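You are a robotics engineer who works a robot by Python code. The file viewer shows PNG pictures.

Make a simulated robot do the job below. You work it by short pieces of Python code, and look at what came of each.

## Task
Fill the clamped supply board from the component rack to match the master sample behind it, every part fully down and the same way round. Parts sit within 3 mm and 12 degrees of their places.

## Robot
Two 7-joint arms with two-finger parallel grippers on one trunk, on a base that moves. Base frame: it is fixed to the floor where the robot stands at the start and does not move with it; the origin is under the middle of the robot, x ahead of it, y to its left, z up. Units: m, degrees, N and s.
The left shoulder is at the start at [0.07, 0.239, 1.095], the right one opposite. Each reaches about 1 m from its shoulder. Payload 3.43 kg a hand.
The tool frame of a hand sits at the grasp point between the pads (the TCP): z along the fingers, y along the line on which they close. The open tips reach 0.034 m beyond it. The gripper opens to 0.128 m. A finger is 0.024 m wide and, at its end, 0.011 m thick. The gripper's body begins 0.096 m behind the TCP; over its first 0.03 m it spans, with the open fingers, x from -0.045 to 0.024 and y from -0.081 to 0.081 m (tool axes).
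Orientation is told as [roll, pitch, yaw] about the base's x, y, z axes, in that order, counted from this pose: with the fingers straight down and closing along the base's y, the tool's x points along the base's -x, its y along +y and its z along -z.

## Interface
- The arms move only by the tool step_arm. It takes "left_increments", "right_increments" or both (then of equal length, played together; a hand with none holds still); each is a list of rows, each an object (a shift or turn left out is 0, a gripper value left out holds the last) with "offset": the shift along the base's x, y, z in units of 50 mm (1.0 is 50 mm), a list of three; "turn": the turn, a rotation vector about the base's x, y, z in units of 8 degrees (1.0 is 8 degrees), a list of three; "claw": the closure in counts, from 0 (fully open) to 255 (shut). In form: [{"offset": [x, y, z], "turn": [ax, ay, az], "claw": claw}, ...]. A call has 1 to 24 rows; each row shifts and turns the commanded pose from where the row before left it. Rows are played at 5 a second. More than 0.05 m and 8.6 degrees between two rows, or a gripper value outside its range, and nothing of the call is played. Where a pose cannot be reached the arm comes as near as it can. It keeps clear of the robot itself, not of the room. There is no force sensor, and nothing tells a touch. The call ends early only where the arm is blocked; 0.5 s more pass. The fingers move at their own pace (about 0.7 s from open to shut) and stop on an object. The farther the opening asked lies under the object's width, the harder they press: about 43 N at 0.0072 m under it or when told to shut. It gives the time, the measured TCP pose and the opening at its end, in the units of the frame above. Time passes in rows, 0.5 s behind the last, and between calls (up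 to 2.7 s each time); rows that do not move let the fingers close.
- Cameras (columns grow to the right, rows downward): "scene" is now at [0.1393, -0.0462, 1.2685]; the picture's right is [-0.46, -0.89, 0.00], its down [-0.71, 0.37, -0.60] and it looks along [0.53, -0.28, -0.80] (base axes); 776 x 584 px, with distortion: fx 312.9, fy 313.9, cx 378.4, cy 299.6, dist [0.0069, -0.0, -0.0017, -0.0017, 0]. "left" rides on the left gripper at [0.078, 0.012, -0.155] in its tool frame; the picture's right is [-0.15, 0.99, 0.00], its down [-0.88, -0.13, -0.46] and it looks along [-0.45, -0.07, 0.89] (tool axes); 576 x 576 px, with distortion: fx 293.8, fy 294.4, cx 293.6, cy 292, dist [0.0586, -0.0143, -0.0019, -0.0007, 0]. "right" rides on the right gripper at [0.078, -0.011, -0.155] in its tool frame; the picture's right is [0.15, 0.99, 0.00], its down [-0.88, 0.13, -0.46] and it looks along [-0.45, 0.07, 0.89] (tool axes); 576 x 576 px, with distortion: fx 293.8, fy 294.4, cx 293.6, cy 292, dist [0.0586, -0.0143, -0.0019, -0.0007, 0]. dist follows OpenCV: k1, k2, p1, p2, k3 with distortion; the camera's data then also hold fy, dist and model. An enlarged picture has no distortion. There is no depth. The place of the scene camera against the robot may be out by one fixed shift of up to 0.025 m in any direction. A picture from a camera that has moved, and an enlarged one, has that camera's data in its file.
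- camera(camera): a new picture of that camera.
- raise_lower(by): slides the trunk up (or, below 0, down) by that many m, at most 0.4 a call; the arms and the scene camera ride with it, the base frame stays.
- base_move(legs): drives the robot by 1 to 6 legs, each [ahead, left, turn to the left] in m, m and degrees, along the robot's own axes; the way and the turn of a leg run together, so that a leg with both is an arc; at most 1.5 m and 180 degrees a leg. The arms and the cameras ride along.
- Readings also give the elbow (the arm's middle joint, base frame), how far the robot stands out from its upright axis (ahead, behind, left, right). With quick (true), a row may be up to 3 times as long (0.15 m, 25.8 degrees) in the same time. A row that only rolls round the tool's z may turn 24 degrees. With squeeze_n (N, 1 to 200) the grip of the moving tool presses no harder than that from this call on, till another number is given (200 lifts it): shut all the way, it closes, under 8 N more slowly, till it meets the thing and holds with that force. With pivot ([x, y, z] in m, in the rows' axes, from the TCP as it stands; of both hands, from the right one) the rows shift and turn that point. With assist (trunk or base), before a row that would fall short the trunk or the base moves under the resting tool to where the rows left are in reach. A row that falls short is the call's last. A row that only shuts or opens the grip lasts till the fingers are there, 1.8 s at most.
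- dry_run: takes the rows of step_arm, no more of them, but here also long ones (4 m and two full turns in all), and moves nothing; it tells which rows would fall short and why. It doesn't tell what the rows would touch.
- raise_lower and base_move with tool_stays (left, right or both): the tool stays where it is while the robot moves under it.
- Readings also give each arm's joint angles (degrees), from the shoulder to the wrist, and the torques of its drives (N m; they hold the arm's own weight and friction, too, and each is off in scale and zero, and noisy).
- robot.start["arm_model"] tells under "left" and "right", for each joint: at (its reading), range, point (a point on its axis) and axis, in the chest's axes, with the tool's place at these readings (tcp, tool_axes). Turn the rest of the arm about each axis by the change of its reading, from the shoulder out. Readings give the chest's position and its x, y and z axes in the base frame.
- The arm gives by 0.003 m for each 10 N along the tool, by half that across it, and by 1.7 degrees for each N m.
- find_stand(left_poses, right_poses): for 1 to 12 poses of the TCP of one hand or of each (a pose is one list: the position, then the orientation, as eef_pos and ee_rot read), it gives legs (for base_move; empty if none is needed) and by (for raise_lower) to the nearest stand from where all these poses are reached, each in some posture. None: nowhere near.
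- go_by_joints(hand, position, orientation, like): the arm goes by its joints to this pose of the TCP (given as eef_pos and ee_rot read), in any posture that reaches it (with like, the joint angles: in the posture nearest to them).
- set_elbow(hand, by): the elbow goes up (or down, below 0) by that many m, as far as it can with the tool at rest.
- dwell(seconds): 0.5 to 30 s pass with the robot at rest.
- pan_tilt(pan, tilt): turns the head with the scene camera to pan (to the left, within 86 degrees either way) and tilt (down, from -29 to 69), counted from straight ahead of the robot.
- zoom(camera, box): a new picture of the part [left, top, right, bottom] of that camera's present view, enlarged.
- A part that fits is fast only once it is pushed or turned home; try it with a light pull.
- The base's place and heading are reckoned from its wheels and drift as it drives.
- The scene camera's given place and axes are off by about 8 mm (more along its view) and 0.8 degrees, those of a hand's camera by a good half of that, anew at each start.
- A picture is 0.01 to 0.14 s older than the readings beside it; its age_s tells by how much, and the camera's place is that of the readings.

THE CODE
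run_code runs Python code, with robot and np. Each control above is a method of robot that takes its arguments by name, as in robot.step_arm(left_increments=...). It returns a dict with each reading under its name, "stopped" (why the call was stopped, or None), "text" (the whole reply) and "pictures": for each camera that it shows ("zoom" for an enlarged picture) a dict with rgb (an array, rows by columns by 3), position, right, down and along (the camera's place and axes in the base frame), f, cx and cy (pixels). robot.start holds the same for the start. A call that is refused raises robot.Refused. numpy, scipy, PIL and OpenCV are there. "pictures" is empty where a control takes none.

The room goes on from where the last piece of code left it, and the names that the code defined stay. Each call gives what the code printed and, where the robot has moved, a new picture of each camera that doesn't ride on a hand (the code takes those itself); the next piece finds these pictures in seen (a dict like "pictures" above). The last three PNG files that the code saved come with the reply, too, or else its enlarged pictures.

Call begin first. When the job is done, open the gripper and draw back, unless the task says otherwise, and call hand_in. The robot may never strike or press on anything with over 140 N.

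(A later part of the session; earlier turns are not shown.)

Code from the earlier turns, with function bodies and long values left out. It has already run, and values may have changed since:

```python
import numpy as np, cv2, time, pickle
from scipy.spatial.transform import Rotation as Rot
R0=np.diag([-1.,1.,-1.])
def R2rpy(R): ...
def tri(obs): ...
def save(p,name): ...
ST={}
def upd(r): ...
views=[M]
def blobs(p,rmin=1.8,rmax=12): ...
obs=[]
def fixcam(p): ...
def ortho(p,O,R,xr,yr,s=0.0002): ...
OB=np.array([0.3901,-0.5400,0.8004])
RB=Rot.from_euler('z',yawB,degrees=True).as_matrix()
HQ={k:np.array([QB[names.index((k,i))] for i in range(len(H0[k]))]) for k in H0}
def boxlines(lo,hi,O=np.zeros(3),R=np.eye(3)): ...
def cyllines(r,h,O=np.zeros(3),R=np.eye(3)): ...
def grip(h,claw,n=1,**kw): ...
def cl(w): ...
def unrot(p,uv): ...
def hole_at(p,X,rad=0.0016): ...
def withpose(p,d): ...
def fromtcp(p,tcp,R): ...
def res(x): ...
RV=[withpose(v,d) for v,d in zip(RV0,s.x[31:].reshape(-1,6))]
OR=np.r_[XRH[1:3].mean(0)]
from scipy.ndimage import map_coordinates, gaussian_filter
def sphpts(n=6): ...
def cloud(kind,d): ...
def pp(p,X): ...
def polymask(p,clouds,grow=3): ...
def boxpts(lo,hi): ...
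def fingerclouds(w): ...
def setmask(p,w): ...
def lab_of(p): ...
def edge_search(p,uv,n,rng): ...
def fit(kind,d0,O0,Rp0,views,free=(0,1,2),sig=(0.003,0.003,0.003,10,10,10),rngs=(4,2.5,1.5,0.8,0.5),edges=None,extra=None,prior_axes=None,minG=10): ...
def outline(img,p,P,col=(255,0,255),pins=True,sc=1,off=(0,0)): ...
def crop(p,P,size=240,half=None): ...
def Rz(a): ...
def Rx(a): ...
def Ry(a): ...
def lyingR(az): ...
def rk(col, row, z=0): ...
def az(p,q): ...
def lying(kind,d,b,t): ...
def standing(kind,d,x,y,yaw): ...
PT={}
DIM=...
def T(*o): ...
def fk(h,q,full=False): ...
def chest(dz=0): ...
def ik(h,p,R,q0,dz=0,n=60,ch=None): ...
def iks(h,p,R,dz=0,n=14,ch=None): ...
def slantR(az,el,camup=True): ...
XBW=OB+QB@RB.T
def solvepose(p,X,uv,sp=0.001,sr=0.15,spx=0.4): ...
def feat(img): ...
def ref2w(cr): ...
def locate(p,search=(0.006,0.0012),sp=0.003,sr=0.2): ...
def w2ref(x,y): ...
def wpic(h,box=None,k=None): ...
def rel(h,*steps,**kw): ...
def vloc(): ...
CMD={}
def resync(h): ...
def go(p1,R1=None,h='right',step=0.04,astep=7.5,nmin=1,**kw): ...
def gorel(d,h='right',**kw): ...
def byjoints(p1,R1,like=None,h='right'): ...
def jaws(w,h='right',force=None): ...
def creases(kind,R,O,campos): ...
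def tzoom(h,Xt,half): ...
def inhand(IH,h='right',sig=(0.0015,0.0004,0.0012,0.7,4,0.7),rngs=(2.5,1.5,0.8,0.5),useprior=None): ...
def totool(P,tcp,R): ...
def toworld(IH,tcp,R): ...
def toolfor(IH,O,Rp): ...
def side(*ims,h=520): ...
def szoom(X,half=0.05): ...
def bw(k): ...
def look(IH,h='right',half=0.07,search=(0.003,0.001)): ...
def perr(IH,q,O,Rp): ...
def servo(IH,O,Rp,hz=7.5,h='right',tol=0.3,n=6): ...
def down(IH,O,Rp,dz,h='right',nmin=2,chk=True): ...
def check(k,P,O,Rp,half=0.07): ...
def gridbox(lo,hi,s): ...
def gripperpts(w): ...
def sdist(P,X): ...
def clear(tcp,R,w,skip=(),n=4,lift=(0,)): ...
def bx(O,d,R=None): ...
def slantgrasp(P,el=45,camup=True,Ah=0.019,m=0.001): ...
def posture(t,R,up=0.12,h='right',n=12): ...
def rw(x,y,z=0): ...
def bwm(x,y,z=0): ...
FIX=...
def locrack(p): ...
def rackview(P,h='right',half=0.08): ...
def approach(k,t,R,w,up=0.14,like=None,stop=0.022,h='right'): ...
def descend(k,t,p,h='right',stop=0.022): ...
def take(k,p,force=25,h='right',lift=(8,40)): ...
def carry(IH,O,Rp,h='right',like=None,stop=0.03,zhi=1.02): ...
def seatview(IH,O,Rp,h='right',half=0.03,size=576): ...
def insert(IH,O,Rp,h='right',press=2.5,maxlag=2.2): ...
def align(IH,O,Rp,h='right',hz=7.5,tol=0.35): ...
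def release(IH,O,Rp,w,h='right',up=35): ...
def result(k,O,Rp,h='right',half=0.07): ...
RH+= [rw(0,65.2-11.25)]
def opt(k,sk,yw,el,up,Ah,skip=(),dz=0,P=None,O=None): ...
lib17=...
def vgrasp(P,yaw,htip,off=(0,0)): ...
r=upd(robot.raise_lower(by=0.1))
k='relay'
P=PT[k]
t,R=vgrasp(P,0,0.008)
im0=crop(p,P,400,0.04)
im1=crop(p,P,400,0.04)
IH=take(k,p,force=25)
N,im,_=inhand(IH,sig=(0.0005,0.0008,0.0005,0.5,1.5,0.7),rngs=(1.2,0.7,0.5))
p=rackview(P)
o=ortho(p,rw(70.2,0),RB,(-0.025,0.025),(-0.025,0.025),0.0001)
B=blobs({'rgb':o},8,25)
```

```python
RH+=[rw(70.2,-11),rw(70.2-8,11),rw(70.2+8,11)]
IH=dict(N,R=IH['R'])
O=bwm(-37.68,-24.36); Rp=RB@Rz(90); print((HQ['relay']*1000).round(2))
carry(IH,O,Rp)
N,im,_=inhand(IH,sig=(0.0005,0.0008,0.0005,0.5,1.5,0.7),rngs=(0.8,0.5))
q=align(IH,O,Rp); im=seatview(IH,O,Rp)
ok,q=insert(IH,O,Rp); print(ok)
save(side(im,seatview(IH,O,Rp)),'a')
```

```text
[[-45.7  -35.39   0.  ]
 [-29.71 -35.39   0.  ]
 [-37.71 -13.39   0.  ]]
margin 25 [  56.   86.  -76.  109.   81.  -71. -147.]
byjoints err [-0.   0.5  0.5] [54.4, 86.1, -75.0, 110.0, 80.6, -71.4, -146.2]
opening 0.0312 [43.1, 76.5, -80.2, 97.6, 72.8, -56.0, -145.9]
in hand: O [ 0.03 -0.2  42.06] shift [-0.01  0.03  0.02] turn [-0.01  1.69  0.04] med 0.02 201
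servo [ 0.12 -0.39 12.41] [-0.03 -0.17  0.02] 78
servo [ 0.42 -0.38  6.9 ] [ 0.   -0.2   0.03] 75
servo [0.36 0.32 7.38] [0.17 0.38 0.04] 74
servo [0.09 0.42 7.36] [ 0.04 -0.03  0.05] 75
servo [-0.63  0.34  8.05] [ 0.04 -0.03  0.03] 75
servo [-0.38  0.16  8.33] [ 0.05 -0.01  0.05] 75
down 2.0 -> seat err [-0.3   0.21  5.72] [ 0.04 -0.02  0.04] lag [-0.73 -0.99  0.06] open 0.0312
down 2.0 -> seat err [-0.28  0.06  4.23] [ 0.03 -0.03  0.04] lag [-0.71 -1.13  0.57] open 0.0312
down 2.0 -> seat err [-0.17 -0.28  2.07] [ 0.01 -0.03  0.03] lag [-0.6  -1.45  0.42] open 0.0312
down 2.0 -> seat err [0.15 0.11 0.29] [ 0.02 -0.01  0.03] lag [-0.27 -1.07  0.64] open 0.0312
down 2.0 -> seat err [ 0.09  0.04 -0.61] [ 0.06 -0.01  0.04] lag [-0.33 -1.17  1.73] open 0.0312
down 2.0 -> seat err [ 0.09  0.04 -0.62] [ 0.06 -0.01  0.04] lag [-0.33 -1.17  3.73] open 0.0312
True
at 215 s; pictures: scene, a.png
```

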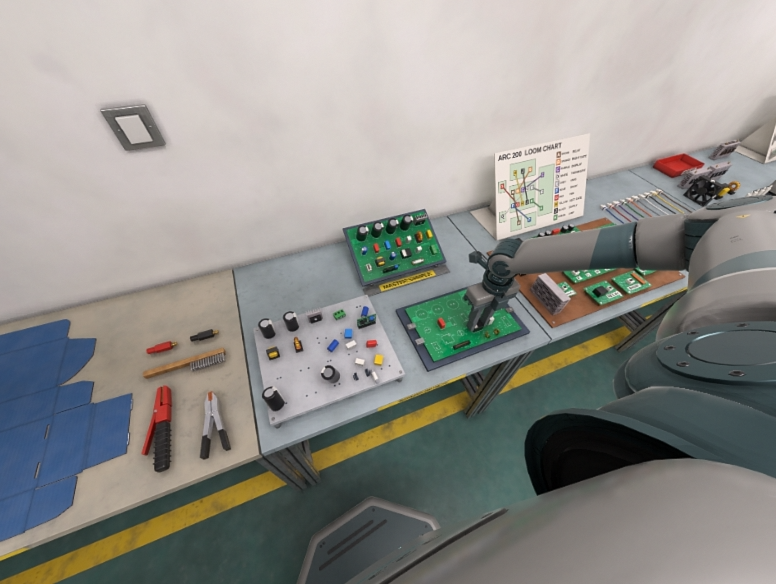

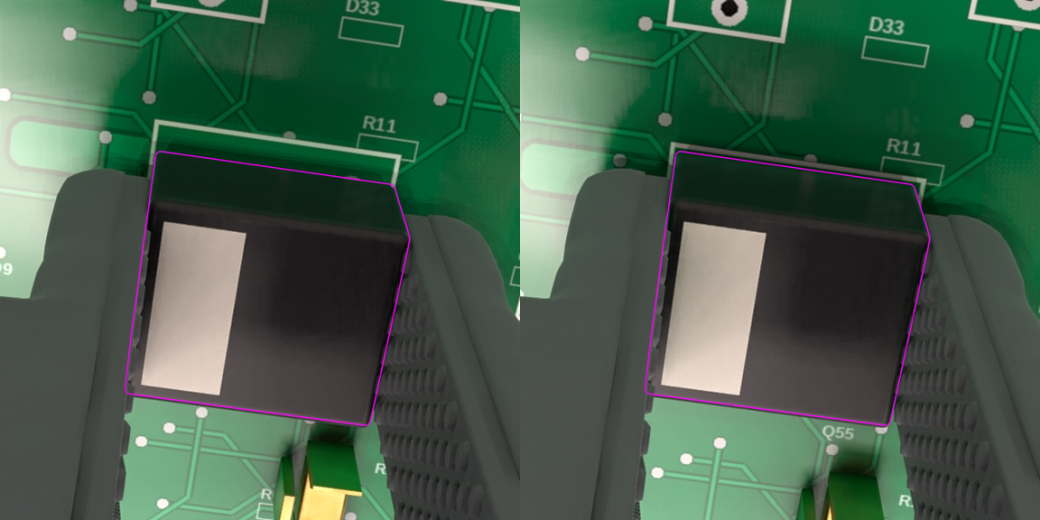

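```python
release(IH,O,Rp,0.040)
im=result(k,O,Rp)
go([CMD['right'][0][0],CMD['right'][0][1],1.0])
c0=rw(70.2,-130.4,20); CV=[]
R=RB@Ry(-30)@R0; t=c0-R@np.array([0.03,0,0.10]); ps=posture(t,R,up=0.08); print(ps[0][0])
byjoints(t+[0,0,0.08],R,ps[0][1]); jaws(0.09); go(t); print(clear(t,R,0.09,n=2))
p=tzoom('right',R.T@(c0-t),0.09); setmask(p,0.09); p=locrack(p); z=fromtcp(tzoom('right',R.T@(c0-t),0.045),p['tcp'],p['R']); CV.append(z)
R=RB@Rz(70)@R0; t=c0-R@np.array([0.03,0,0.10]); go(t+[0,0,0.02],R); go(t)
p=tzoom('right',R.T@(c0-t),0.09); setmask(p,0.09); p=locrack(p); z=fromtcp(tzoom('right',R.T@(c0-t),0.045),p['tcp'],p['R']); CV.append(z)
save(im,'a'); save(CV[0]['rgb'],'b'); save(CV[1]['rgb'],'c')
```

```text
open 0.0397
16.916257730401895
byjoints err [-0.7 -0.   1.2] [55.3, 53.9, -75.9, 128.3, 35.9, -86.2, 81.3]
[(48.6, 'finger', 'card'), (73.7, 'finger', 'blu')]
rack fix: holes 4 4 err 0.05 shift [ 0.64 -0.3   0.19]
rack fix: holes 4 4 err 0.06 shift [ 0.33 -0.94  0.18]
at 232 s; pictures: scene, a.png, b.png, c.png
```

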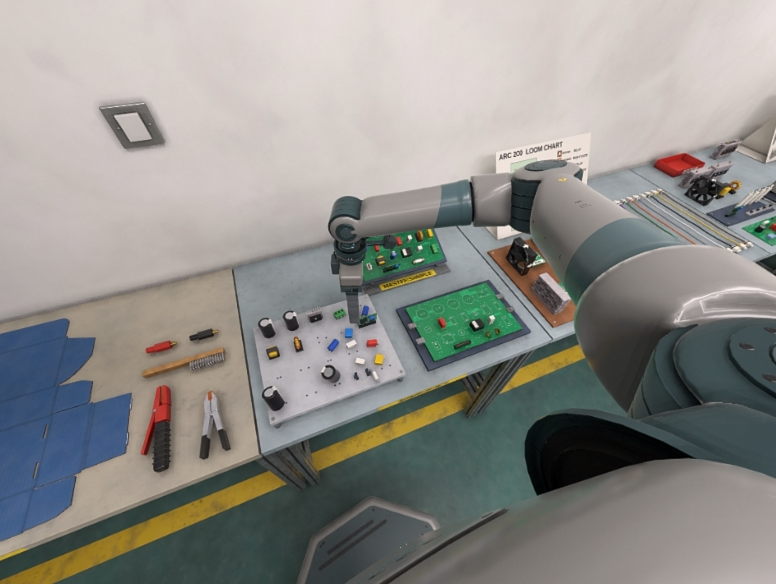

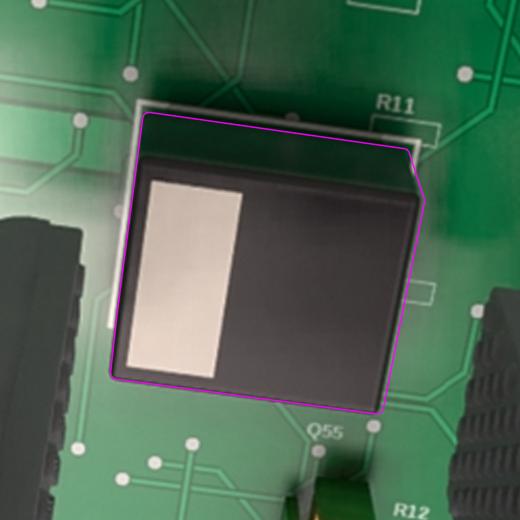

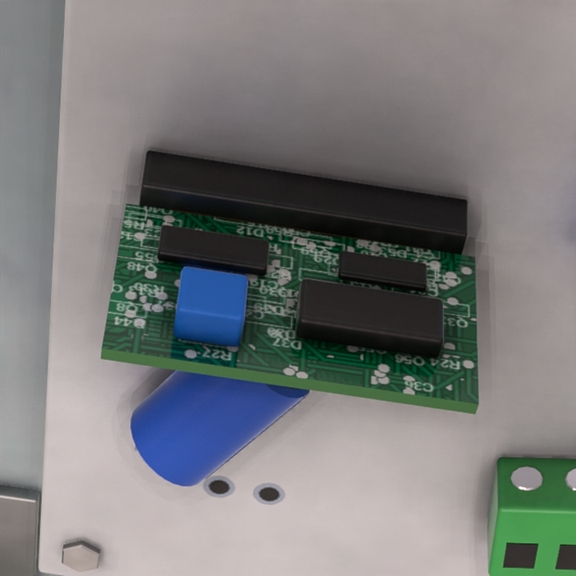

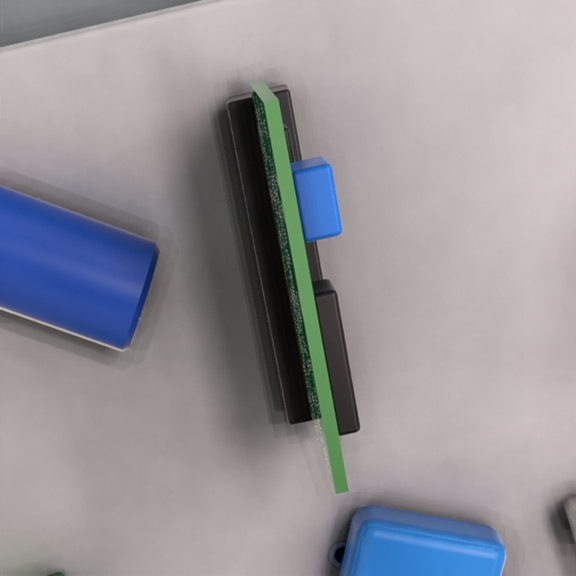

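```python
def TT(*o):
    X,e=tri(o); print(((X-OR)@RB*1000).round(2),e); return X
TT((CV[0],(102,350)),(CV[1],(278,98))); TT((CV[0],(478,404)),(CV[1],(348,491))); TT((CV[0],(477,413)),(CV[1],(336,493))); TT((CV[0],(125,205)),(CV[1],(262,81)))
for v in CV: setmask(v,0.09)
ed=lambda d:np.array([[[d[0]*s,-d[1]/2+0.001,d[2]],[d[0]*s,d[1]/2-0.001,d[2]]] for s in (-0.5,0.5)])
CARD=fit('box',np.array([2,55,32,0.05])/1000,rw(70.2,-130.4,10),RB,CV+RV,free=(0,1,2),sig=(0.001,0.001,0.002,1,2,1),rngs=(1.2,0.7,0.5),edges=ed)
print('card',CARD['d']*1000,(CARD['O']-OR)@RB*1000,Rot.from_matrix(RB.T@CARD['R']).as_rotvec(degrees=True),CARD['med'])
BV=[]
for v,(idx,uv) in zip(views,obs):
    q=solvepose(fixcam(v),XBW[idx],uv); q.pop('fy',None); setmask(q,0.128); BV.append(q)
SL=fit('box',np.array([9.5,52,9,0.4])/1000,bwm(-76.5,46.5),RB,BV,free=(0,1,2),sig=(0.002,0.002,0.0001,0.1,0.1,0.1),rngs=(2.5,1.2,0.7,0.5))
print('slot',SL['d']*1000,(SL['O']-OB)@RB*1000,SL['med'])
RSL=dict(SL,O=rw(70.2,-130.4))
o=ortho(BV[-1],OB+[0,0,SL['d'][2]],RB,(-0.09,-0.06),(0.01,0.08),0.0001)
save(np.vstack([side(crop(CV[0],CARD,400,0.04),crop(CV[1],CARD,400,0.04),crop(CV[0],RSL,400,0.04),h=400),side(crop(BV[0],SL,400,0.035),crop(BV[1],SL,400,0.035),crop(BV[5],SL,400,0.035),h=400)]),'a'); save(o,'b')
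```

```text
[  67.96 -158.19   43.42] [1.4, 1.7]
[  68.   -102.12   43.07] [0.2, 0.2]
[  69.84 -101.95   42.96] [1.0, 1.0]
[  69.18 -158.14    9.67] [0.5, 0.5]
card [ 1.2559 56.3964 33.1721  0.05  ] [  70.1765 -130.0368    8.567 ] [-0.0293  0.9122  0.1149] 0.1064683471489137
slot [ 8.5543 51.9346  8.6509  0.4   ] [-76.4216  45.542    0.0781] 0.07603625973396583
at 232 s; pictures: a.png, b.png
```

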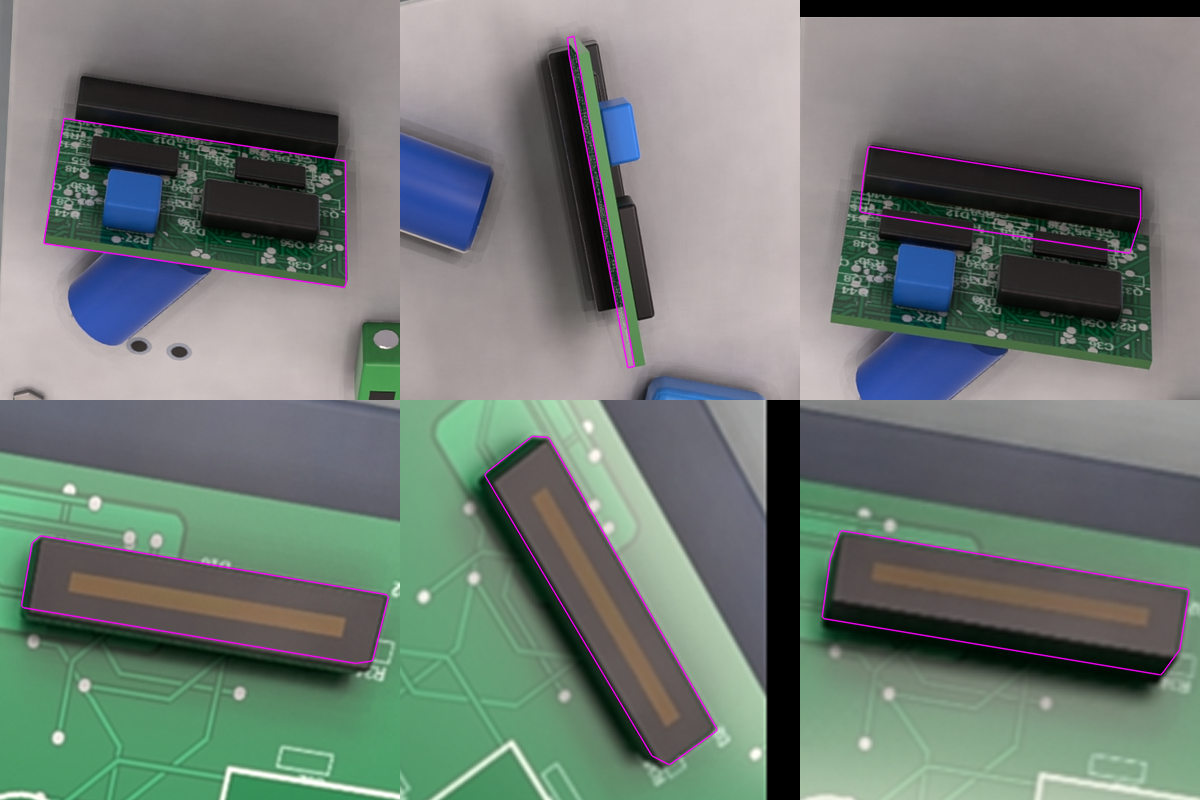

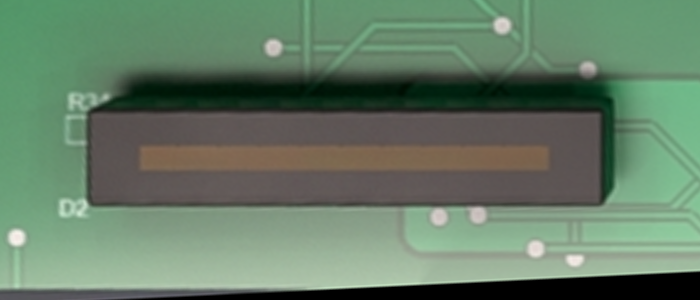

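```python
ob=[]
for v in BV:
    o=ortho(v,OB+[0,0,0.009],RB,(-0.085,-0.067),(0.015,0.076),0.0001).astype(float)
    g=cv2.GaussianBlur(o[...,0]-o[...,2],(0,0),1.5); g2=o[...,0]-o[...,1]
    m=((g>(np.percentile(g[70:110,150:450],90)+np.median(g[50:130,60:550]))/2)&(g2>3)).astype(np.uint8)
    nl,lab,st,cen=cv2.connectedComponentsWithStats(m)
    if nl<2: continue
    i=1+st[1:,4].argmax()
    if 395<st[i,2]<420 and st[i,3]<32:
        X=OB+[0,0,0.009]+RB@np.array([-0.067-cen[i,1]*0.0001,0.076-cen[i,0]*0.0001,0]); ob.append((v,pp(v,X[None])[0]))
X,e=tri(ob); print((X-OB)@RB*1000,e); SLOT=X
k='card'
PT[k]=P=dict(kind='box',d=np.array([2,56.1,33.5,0.05])/1000,O=rw(70.2,-130.2,9.6),R=RB@Ry(-2.1))
t,R=vgrasp(P,0,0.011); print(R2rpy(R),clear(t,R,0.064,skip=(k,),n=3))
go(CMD['right'][0]+[0,0,0.05])
p=approach(k,t,R,0.064,stop=0.03); im0=crop(p,P,450,0.045)
p=descend(k,t,p); im1=crop(p,P,450,0.045)
save(side(im0,im1),'a')
```

```text
[-75.6831  45.5092   9.0879] [0.1, 0.1, 0.0, 0.1, 0.1, 0.1, 0.2, 0.1, 0.1, 0.3]
[ 0.  -2.1 -8.8] [(8.0, 'finger', 'blu'), (13.3, 'finger', 'rslot'), (20.2, 'finger', 'rack')]
margin 29 [ 70.  49. -87. 104.  72. -81.  66.]
byjoints err [ 0.8 -1.2  0. ] [70.8, 49.2, -83.2, 106.8, 73.8, -85.2, 66.3]
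rack fix: holes 3 3 err 0.1 shift [ 1.07 -0.16 -0.46]
lag [-0.73 -0.91  0.53] [61.6, 46.0, -86.9, 98.4, 65.4, -74.7, 64.1]
rack fix: holes 3 3 err 0.08 shift [ 0.33 -0.3   0.12]
at grasp, err [ 0.92  0.24 -0.53]
at 239 s; pictures: scene, a.png
```

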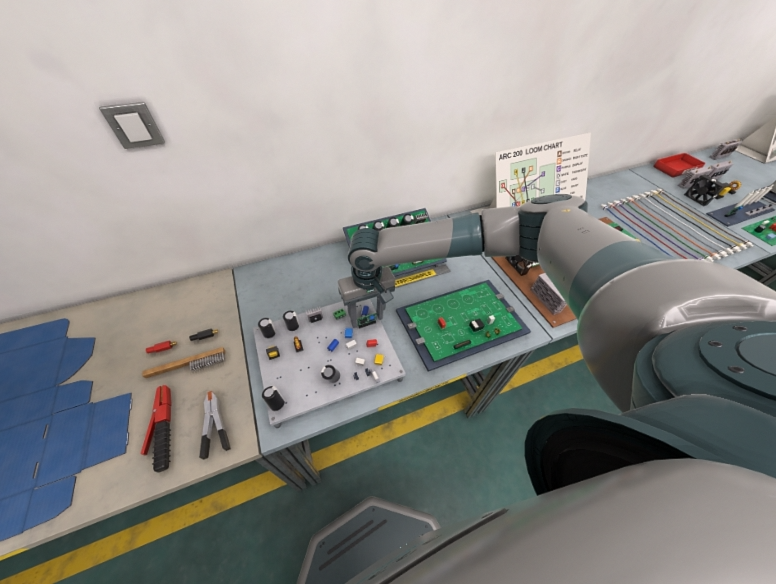

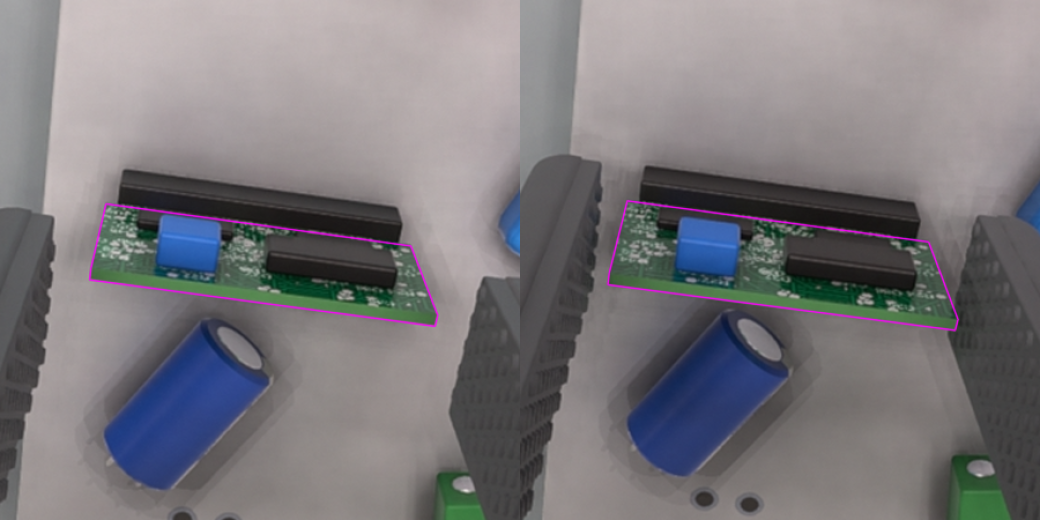

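```python
IH=take(k,p,force=30,lift=(12,35))
N,im,z=inhand(IH,sig=(0.0005,0.0008,0.0005,0.5,1.5,0.7),rngs=(1.0,0.6,0.5))
save(side(im,szoom(CMD['right'][0]-[0,0,0.04],0.04),h=576),'a')
```

```text
opening 0.055
opening 0.055 O [ 0.88 -0.51 44.44]
in hand: O [ 0.37 -0.21 44.18] shift [-0.5   0.3  -0.26] turn [ 0.04 -0.32 -0.01] med 0.06 309
at 242 s; pictures: scene, a.png
```

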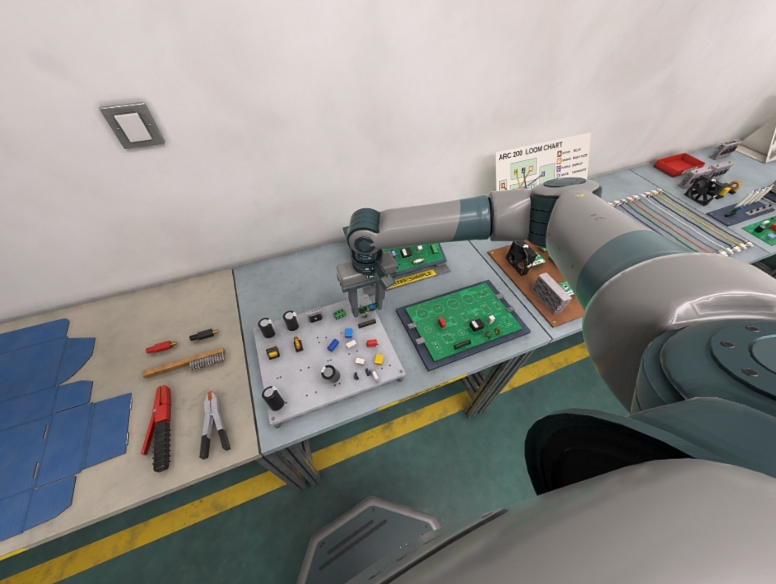

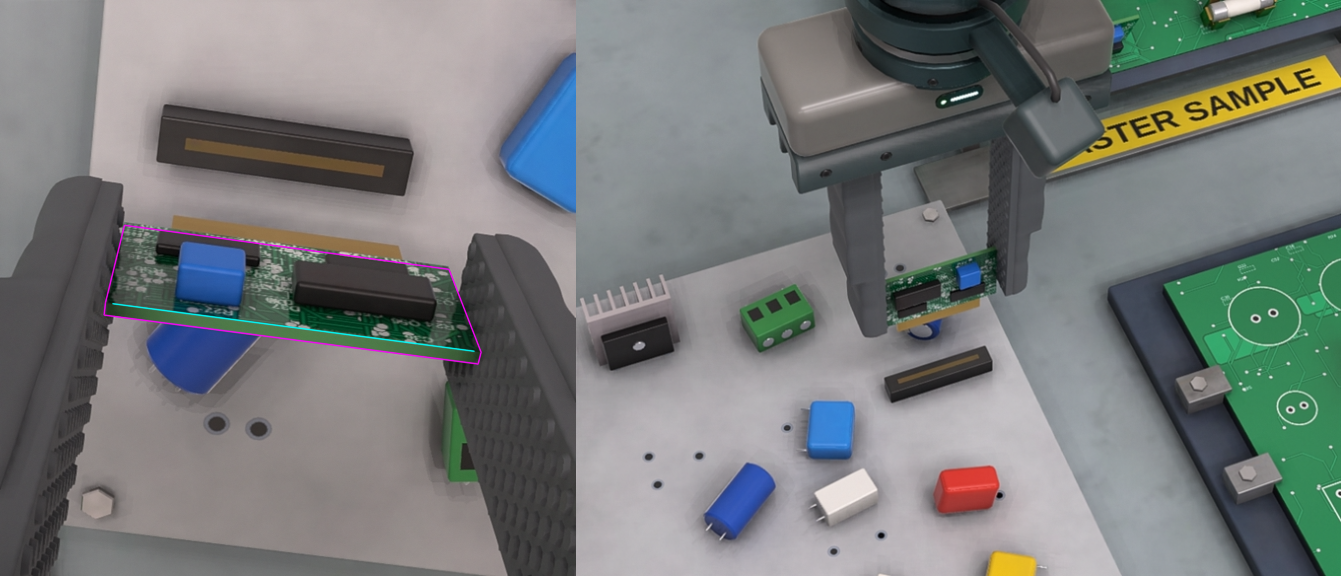

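```python
IH=N
O=np.r_[SLOT[:2],OB[2]+0.0096]; Rp=RB.copy()
carry(IH,O,Rp,stop=0.035)
N,im,_=inhand(IH,sig=(0.0005,0.0008,0.0005,0.5,1.5,0.7),rngs=(0.6,0.5))
q=look(IH,half=0.09); b=q['tcp']-CMD['right'][0]; print(q['inl'],b*1000)
t,R=toolfor(IH,O+[0,0,0.014],Rp); go(t-b,nmin=3)
q=servo(IH,O,Rp,hz=10,tol=0.3); insert.bias=(q['tcp']-CMD['right'][0])[2]*1000
im=seatview(IH,O,Rp,half=0.04)
ok,q=insert(IH,O,Rp); print(ok)
save(side(im,seatview(IH,O,Rp,half=0.04)),'a')
```

```text
margin 22 [ 55.  85. -77. 122.  76. -73.  47.]
byjoints err [ 0.6 -0.1 -0.3] [56.2, 84.7, -77.8, 122.2, 76.0, -73.7, 48.1]
opening 0.055 [45.0, 76.6, -82.9, 111.4, 65.2, -60.4, 49.6]
in hand: O [ 0.33 -0.57 44.15] shift [-0.04 -0.36 -0.03] turn [ 0.03 -0.08  0.1 ] med 0.07 301
80 [-0.5518 -0.1469 -0.3271]
servo [ 0.67  0.17 14.61] [0.01 0.23 0.01] 55
servo [ 0.63 -0.12 10.15] [-0.18 -0.17  0.02] 54
servo [-0.12  0.1  10.03] [-0.19 -0.17  0.01] 51
down 2.0 -> seat err [-0.16  0.15  8.02] [-0.17 -0.16  0.01] lag [0.22 0.31 0.38] open 0.055
down 2.0 -> seat err [ 0.51 -0.07  6.55] [ 0.1   0.07 -0.04] lag [ 1.09 -0.13  0.91] open 0.055
down 2.0 -> seat err [0.49 0.31 5.34] [-0.03 -0.08  0.  ] lag [0.95 0.35 1.7 ] open 0.055
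down 2.0 -> seat err [0.51 0.23 4.5 ] [ 0.15 -0.05 -0.02] lag [0.99 0.13 2.86] open 0.055
BLOCKED at 4.5
False
at 254 s; pictures: scene, a.png
```

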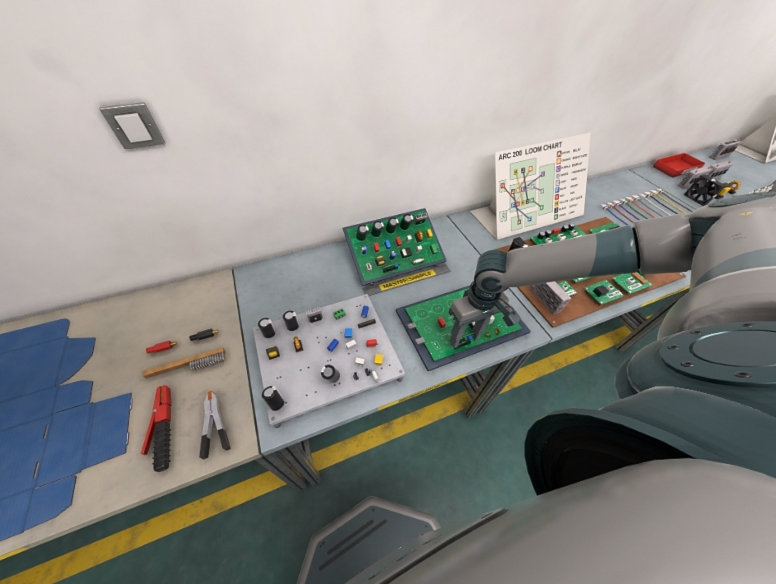

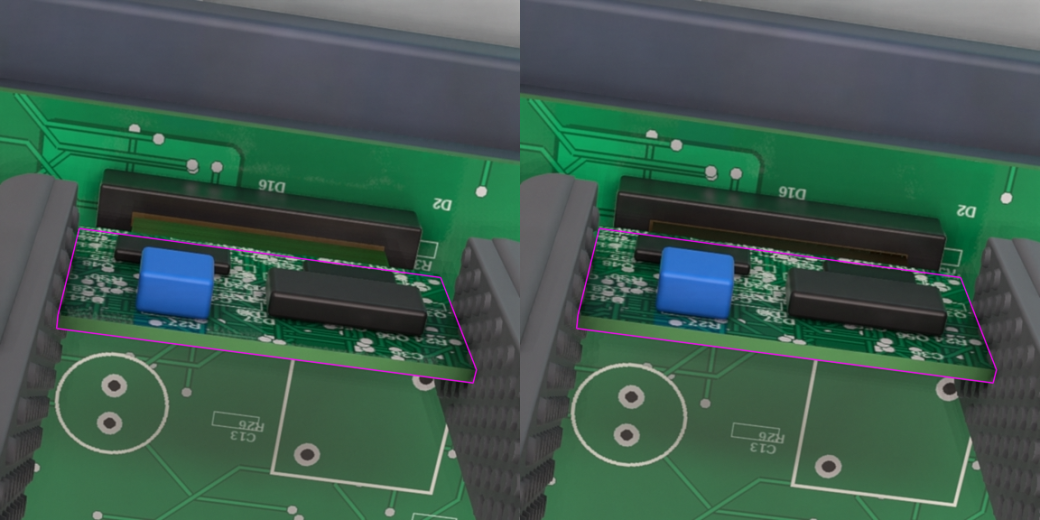

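```python
last=9
for i in range(7):
    q,e,lag=down(IH,O,Rp,2.0)
    if lag[2]>10 or (abs(last-e[2])<0.1 and e[2]<0.5): break
    last=e[2]
N,im,_=inhand(IH,sig=(0.0005,0.0008,0.0015,0.5,1.5,0.7),rngs=(0.8,0.5))
save(side(im,szoom(O+[0,0,0.01],0.03)),'a')
```

```text
down 2.0 -> seat err [0.52 0.21 3.46] [ 0.22 -0.09 -0.03] lag [0.96 0.04 3.82] open 0.055
down 2.0 -> seat err [0.52 0.23 2.62] [ 0.18 -0.08 -0.05] lag [0.97 0.1  4.98] open 0.055
down 2.0 -> seat err [ 0.49  0.2  -0.23] [ 0.21 -0.04 -0.04] lag [0.97 0.05 4.13] open 0.055
down 2.0 -> seat err [ 0.49  0.18 -0.45] [ 0.16 -0.09 -0.02] lag [0.93 0.06 5.91] open 0.055
down 2.0 -> seat err [ 0.49  0.19 -0.58] [-0.01 -0.18 -0.03] lag [0.85 0.22 7.78] open 0.055
down 2.0 -> seat err [ 0.5   0.21 -0.63] [-0.07 -0.07 -0.07] lag [0.96 0.28 9.73] open 0.055
in hand: O [ 0.4  -0.62 44.04] shift [ 0.03 -0.41 -0.14] turn [0.05 0.01 0.17] med 0.06 318
at 258 s; pictures: scene, a.png
```

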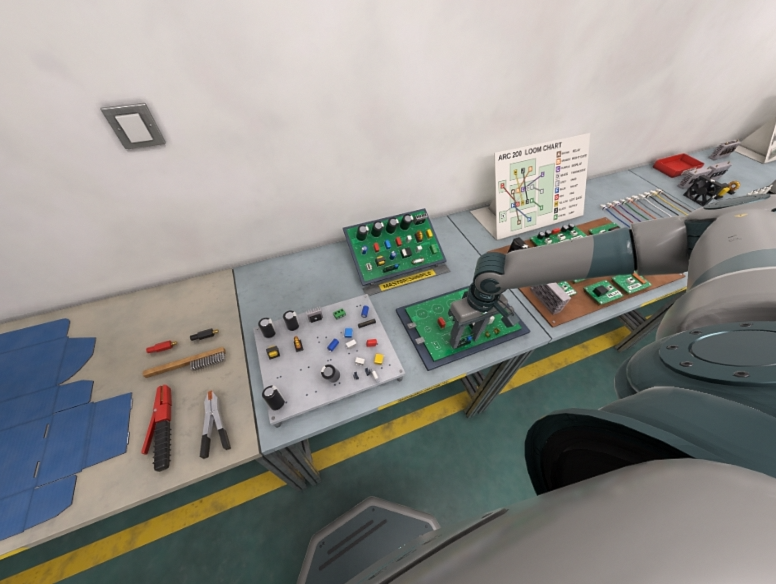

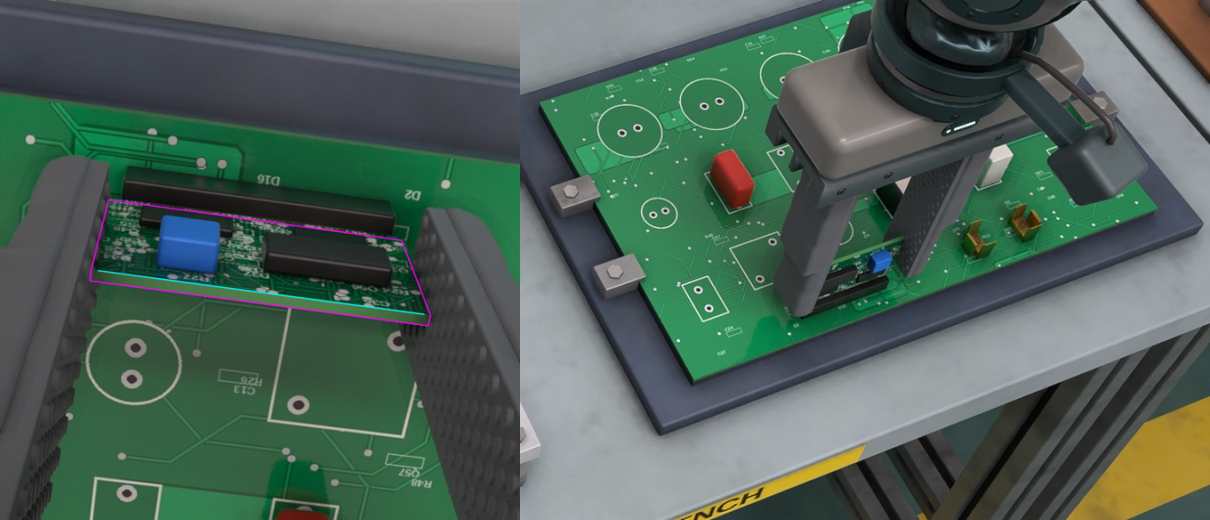

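```python
q,e,lag=down(IH,O,Rp,-9.4,nmin=4); q,e,lag=down(IH,O,Rp,-1.8); q,e,lag=down(IH,O,Rp,5.5,nmin=3)
release(IH,O,Rp,0.064,up=45)
im=result(k,O-[0,0,0.0006],Rp,half=0.09); PT[k]['d']=np.array([2,56.1,33.5,0.05])/1000
FIX['cardchips']=bx(bwm(-80,45.5,10),(8,50,30))
save(im,'a')
for k2,sk,yw,Ah in [('bcA','bc1',90,0.028),('bcB','bc2',0,0.026)]:
    opt(k2,sk,yw,45,True,Ah)
```

```text
down -9.4 -> seat err [ 0.47  0.21 -0.57] [-0.05 -0.15 -0.01] lag [0.86 0.27 0.39] open 0.055
down -1.8 -> seat err [ 0.46  0.21 -0.53] [-0.03 -0.17 -0.02] lag [ 0.83  0.25 -1.36] open 0.055
down 5.5 -> seat err [ 0.49  0.2  -0.45] [ 0.06 -0.17 -0.03] lag [0.86 0.17 4.21] open 0.055
open 0.064
bcA bc1 90 el 45 True dz 0 pick [39] [(2.8, 'finger', 'wh1')] place az 171 [30] [(2.0, 'finger', 'clampL'), (12.3, 'finger', 'red1')]
bcB bc2 0 el 45 True dz 0 pick [27] [(4.2, 'finger', 'rslot')] place az -99 [48] [(9.9, 'finger', 'relay'), (10.2, 'finger', 'slot')]
at 263 s; pictures: scene, a.png
```

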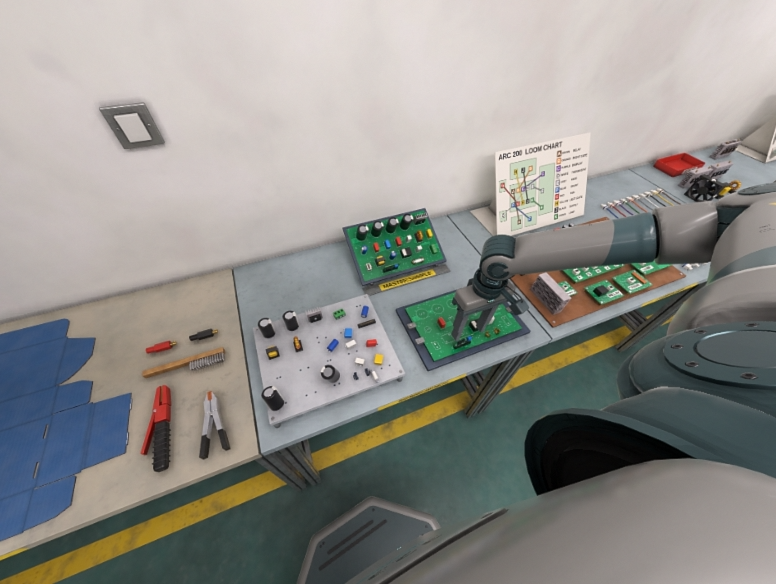

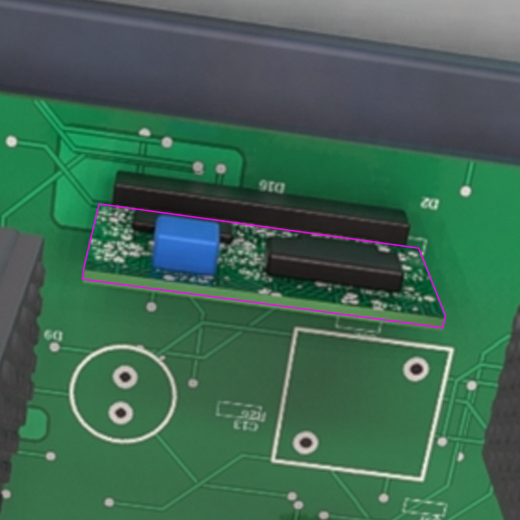

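```python
lib18=r'''
def unwrap(P,views,top=True,sidev=True):
    """stripe brightness round the axis, from the top ring and from the side; returns angles and profile"""
    th=np.radians(np.arange(-180,180,1.0)); r=P['d'][0]/2; H=P['d'][2]; prof={}
    for nm in (['top'] if top else [])+(['side'] if sidev else []):
        rows=[]
        for p in views:
            for f_ in ((0.72,0.8) if nm=='top' else (0.3,0.5,0.7)):
                L=np.c_[r*f_*np.cos(th),r*f_*np.sin(th),0*th+H] if nm=='top' else np.c_[r*np.cos(th),r*np.sin(th),0*th+H*f_]
                n=(np.tile([0,0,1.],(360,1)) if nm=='top' else np.c_[np.cos(th),np.sin(th),0*th])@P['R'].T
                X=P['O']+L@P['R'].T; v=p['position']-X; v/=np.linalg.norm(v,axis=1)[:,None]; uv=pp(p,X); Hh,W=p['rgb'].shape[:2]
                ok=((v*n).sum(1)>0.28)&(uv[:,0]>1)&(uv[:,0]<W-2)&(uv[:,1]>1)&(uv[:,1]<Hh-2)
                g=map_coordinates(p['rgb'][...,0].astype(float),[uv[:,1],uv[:,0]],order=1)
                if 'mask' in p: ok&=map_coordinates(p['mask'],[uv[:,1],uv[:,0]],order=0)==0
                rows.append(np.where(ok,g,np.nan))
        prof[nm]=np.array(rows)
    return prof
def stripe(P,views,**kw):
    out={}
    for nm,A in unwrap(P,views,**kw).items():
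        ups=[];dns=[]
        for g in A:
            d=np.roll(g,-3)-np.roll(g,3)
            if np.isnan(d).all(): continue
            for sg,L in ((1,ups),(-1,dns)):
                i=np.nanargmax(sg*d); w=np.array([sg*d[(i+j)%360] for j in range(-5,6)])
                if sg*d[i]>35 and not np.isnan(w).any():
                    w=np.clip(w-0.4*w.max(),0,None); L.append(round(i-180+(w*np.arange(-5,6)).sum()/w.sum(),1))
        out[nm]=(ups,dns); print(nm,'rise',[float(x) for x in ups],'fall',[float(x) for x in dns])
    return out
'''
open('lib18.py','w').write(lib18); exec(lib18)
PT['CA'].update(O=rw(140.4,130.4),R=RB@Rz(-90),d=np.array(DIM['C'])/1000); PT['CB'].update(O=rw(140.4,65.2),R=RB@Rz(-90),d=np.array(DIM['C'])/1000)
for k2 in ['CB','CA','CC','CD','bcA','bcB']:
    print(k2); stripe(PT[k2],RV)
```

```text
CB
top rise [-27.5, -27.6, -26.7, -26.8, -26.2, -26.4] fall [31.0, 30.6, 32.0, 31.5, 30.3, 30.1]
side rise [-27.6, -27.7, -27.9, -28.5, -28.4, -28.4] fall []
CA
top rise [-28.0, -28.0, -27.1, -27.3, -27.1, -27.3] fall [31.1, 30.9, 32.1, 31.6, 30.2, 29.8]
side rise [-28.2, -28.3, -28.2, -27.9, -28.0, -28.0] fall []
CC
top rise [9.0, 9.0, 8.6, 8.6, 8.9, 9.0, 8.1, 8.1, 10.0, 9.8] fall [67.1, 66.7, 66.1, 66.0, 66.4, 66.3, 66.4, 66.3, 68.5, 68.1]
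side rise [8.9, 8.7] fall []
CD
top rise [-91.3, -91.3, -90.5, -90.6, -91.3, -91.3, -91.7, -91.6] fall [-32.8, -33.2, -31.8, -32.3, -34.5, -34.5, -31.9, -32.2]
side rise [-91.4, -91.3, -91.2, -91.6, -91.5, -91.3, -91.4, -91.5, -91.4] fall [-33.6, -33.5, -33.5]
bcA
top rise [] fall []
side rise [99.4, 99.4, 99.7] fall [41.5, 41.4, 41.3, 44.9, 41.9, 41.9, 42.1, 41.2, 41.0, 41.4, 42.6, 42.7, 42.5]
bcB
top rise [-24.1, -26.8] fall []
side rise [-30.7, -30.9, -31.0, -32.2, -31.5, -31.3, -32.1, -32.3, -32.0] fall []
at 263 s; pictures: none, as the robot has not moved
```

```python
for k2,a_ in (('CC',36.0),('CD',-63.9),('bcA',11.0),('bcB',-4.3)): PT[k2]['R']=PT[k2]['R']@Rz(a_)
for k2 in ('CC','CD'): print(k2,PT[k2]['R'][:,0])
RH+=[]
k='bcB'; P=PT[k]; t,R=slantgrasp(P,45,True,0.026)
print(clear(t,R,0.026,skip=(k,'rack'),lift=(0,0.02,0.05)))
p=approach(k,t,R,0.026); im0=crop(p,P,450,0.035)
save(side(im0,crop(RV[2],PT['bcA'],450),crop(RV[3],PT['bcA'],450)),'a')
```

```text
CC [0.8675 0.4973 0.0088]
CD [ 0.234  -0.9721  0.0135]
[(4.0, 'finger', 'rslot'), (27.2, 'finger', 'term'), (28.3, 'finger', 'blu'), (43.6, 'finger', 'red2')]
margin 18 [  77.   37. -113.  116.   31.  -97.  -49.]
byjoints err [-0.7  2.3 -0.2] [79.8, 37.9, -111.4, 119.7, 33.2, -99.9, -49.7]
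rack: few holes 0
lag [0.29 0.82 0.07] [67.0, 32.7, -116.2, 103.5, 22.1, -89.5, -45.3]
at 272 s; pictures: scene, a.png
```

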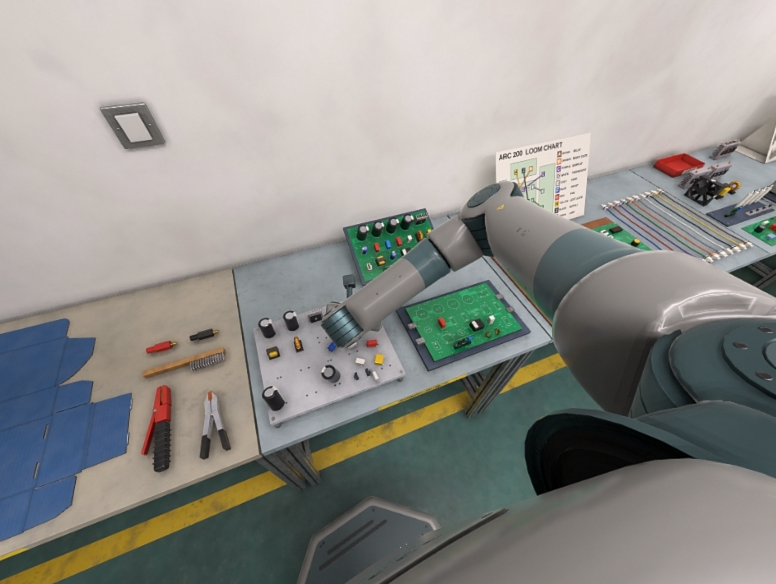

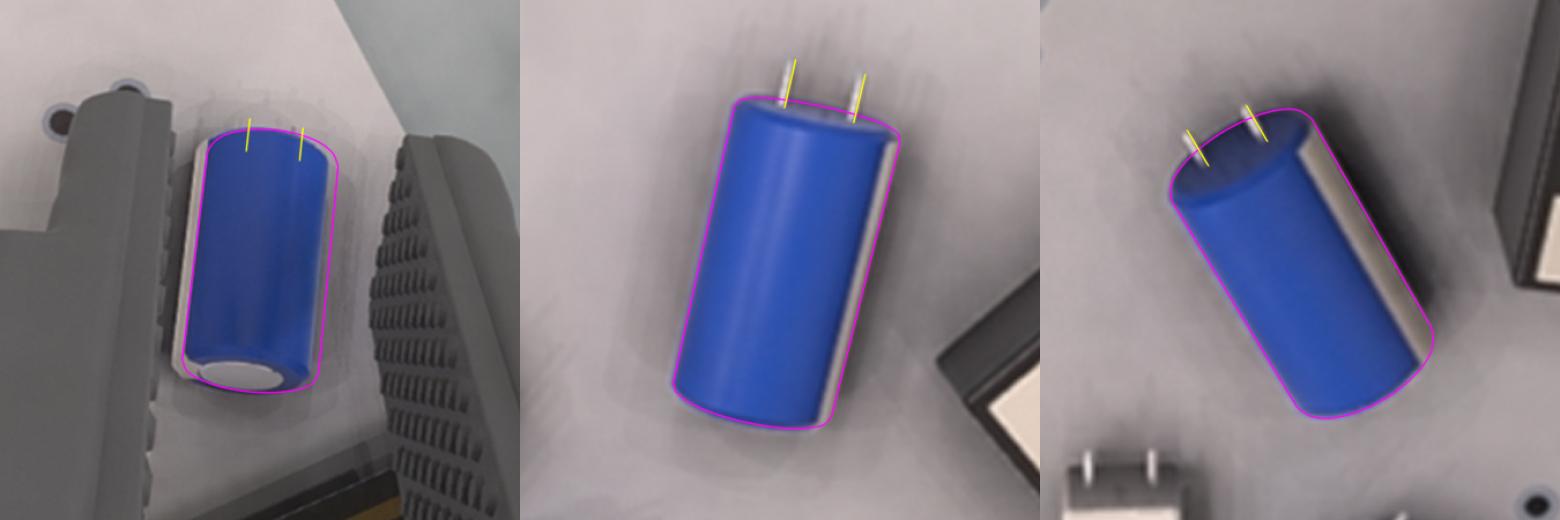

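```python
lib19=r'''
def stripeedges(P,campos):
    E=[]
    for a in (-27.3,30.9):
        n=np.array([np.cos(np.radians(a)),np.sin(np.radians(a)),0]); X=P['O']+P['R']@(n*P['d'][0]/2+[0,0,P['d'][2]/2]); v=campos-X
        if (P['R']@n)@v/np.linalg.norm(v)>0.2: E.append(n)
    return lambda d: np.array([[n*d[0]/2+[0,0,0.002],n*d[0]/2+[0,0,d[2]-0.002]] for n in E]).reshape(-1,2,3)
def bypart(p,P,rngs=(1.2,0.8,0.5),grid=0.0025):
    """shift the camera pose in the plane so that the known part fits the picture"""
    ed=stripeedges(P,p['position']) if P['kind']=='cyl' else (creases('box',P['R'],P['O'],p['position']) if P['d'][3]<0.0015 else None)
    best=None
    for dx in (0,-grid/2,grid/2):
        for dy in (0,-grid/2,grid/2):
            F=fit(P['kind'],P['d'],P['O']+[dx,dy,0],P['R'],[p],free=(),sig=(0.003,0.003,0.0001,0.05,0.05,0.05),prior_axes=np.eye(3),rngs=rngs,edges=ed)
            s=F['med']/F['n']
            if best is None or s<best[0]: best=(s,F)
    F=best[1]; d=P['O']-F['O']; print('by part: shift',(d*1000).round(2),'med',round(F['med'],2),F['n'])
    return fromtcp(p,p['tcp']+d,p['R'])
def rackview(P,h='right',half=0.08):
    t,R=CMD[h]; p=tzoom(h,R.T@(P['O']-t),half); setmask(p,ST[h+'_opening']); q=locrack(p)
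    if q['inl']<3 and not P.get('rough'): q=bypart(p,P)
    return q
'''
open('lib19.py','w').write(lib19); exec(lib19)
p=rackview(P); im0=crop(p,P,450,0.035)
p=descend(k,t,p); im1=crop(p,P,450,0.035)
save(side(im0,im1),'a')
```

```text
rack: few holes 0
by part: shift [-0.97 -1.16  0.01] med 0.06 129
rack fix: holes 2 2 err 0.12 shift [-0.56 -0.23 -0.14]
by part: shift [-0.69 -0.17  0.  ] med 0.06 153
at grasp, err [ 0.78 -0.26  0.04]
at 273 s; pictures: scene, a.png
```

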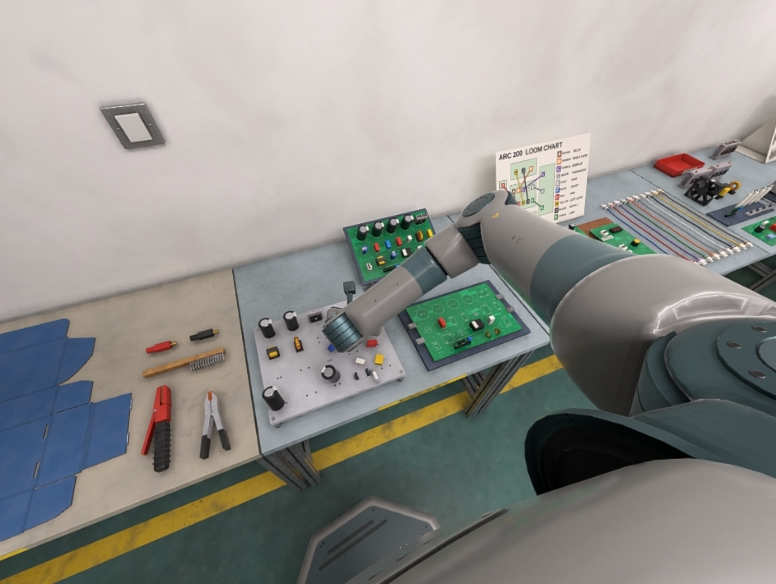

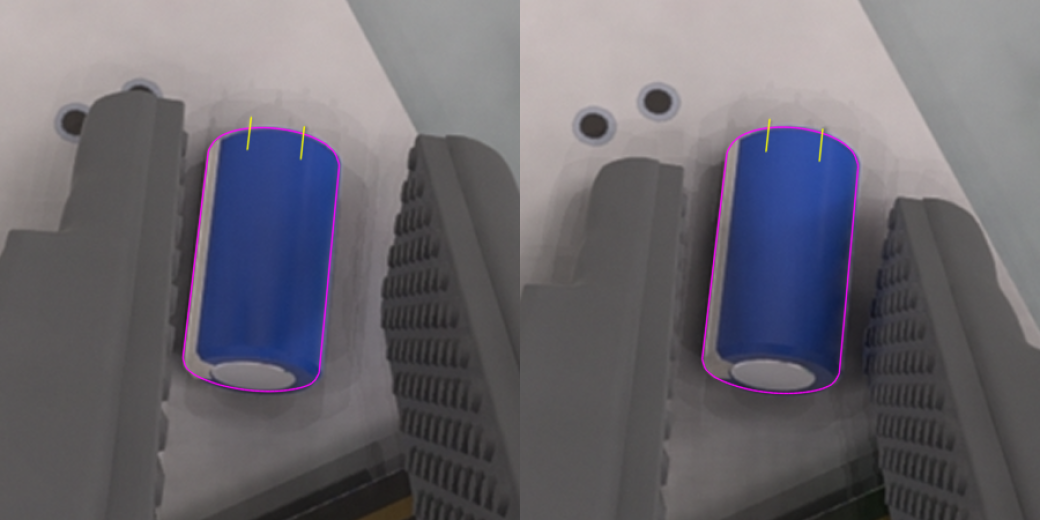

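```python
IH=take(k,p,force=25)
IH['O'][1]*=0.2
N,im,z=inhand(IH,sig=(0.0006,0.0006,0.0006,0.7,2,0.7),rngs=(1.0,0.7,0.5))
def stripe2(P,z):
    z=dict(z); z.pop('mask',None); r=P['d'][0]/2; out=[]
    th=np.radians(np.arange(-90,90,0.5))
    for hh in (0.002,0.004,0.006,0.008,0.010,0.012):
        X=P['O']+np.c_[r*np.cos(th),r*np.sin(th),0*th+hh]@P['R'].T; n=np.c_[np.cos(th),np.sin(th),0*th]@P['R'].T
        v=z['position']-X; vis=(v*n).sum(1)/np.linalg.norm(v,axis=1)>0.1; uv=pp(z,X)
        c=np.stack([map_coordinates(z['rgb'][...,i].astype(float),[uv[:,1],uv[:,0]],order=1) for i in range(3)],1)
        b=(c[:,2]-c[:,0])/(c.sum(1)+10); thr=np.nanpercentile(b[vis],80)/2; s=np.where(vis[1:]&vis[:-1]&((b[1:]>thr)!=(b[:-1]>thr)))[0]
        out.append([float(np.degrees(th[i]).round(1)) for i in s])
    print('stripe edge at',out)
stripe2(N,z)
save(side(im,z['rgb'],h=576),'a')
```

```text
opening 0.0169
opening 0.0169 O [11.44  0.49 46.23]
in hand: O [12.08 -0.9  46.49] shift [ 0.64 -1.    0.26] turn [ 0.11 -1.73 -0.09] med 0.06 102
stripe edge at [[-28.0], [-28.5], [-29.5], [-30.0], [-30.5], [-32.5]]
at 277 s; pictures: scene, a.png
```

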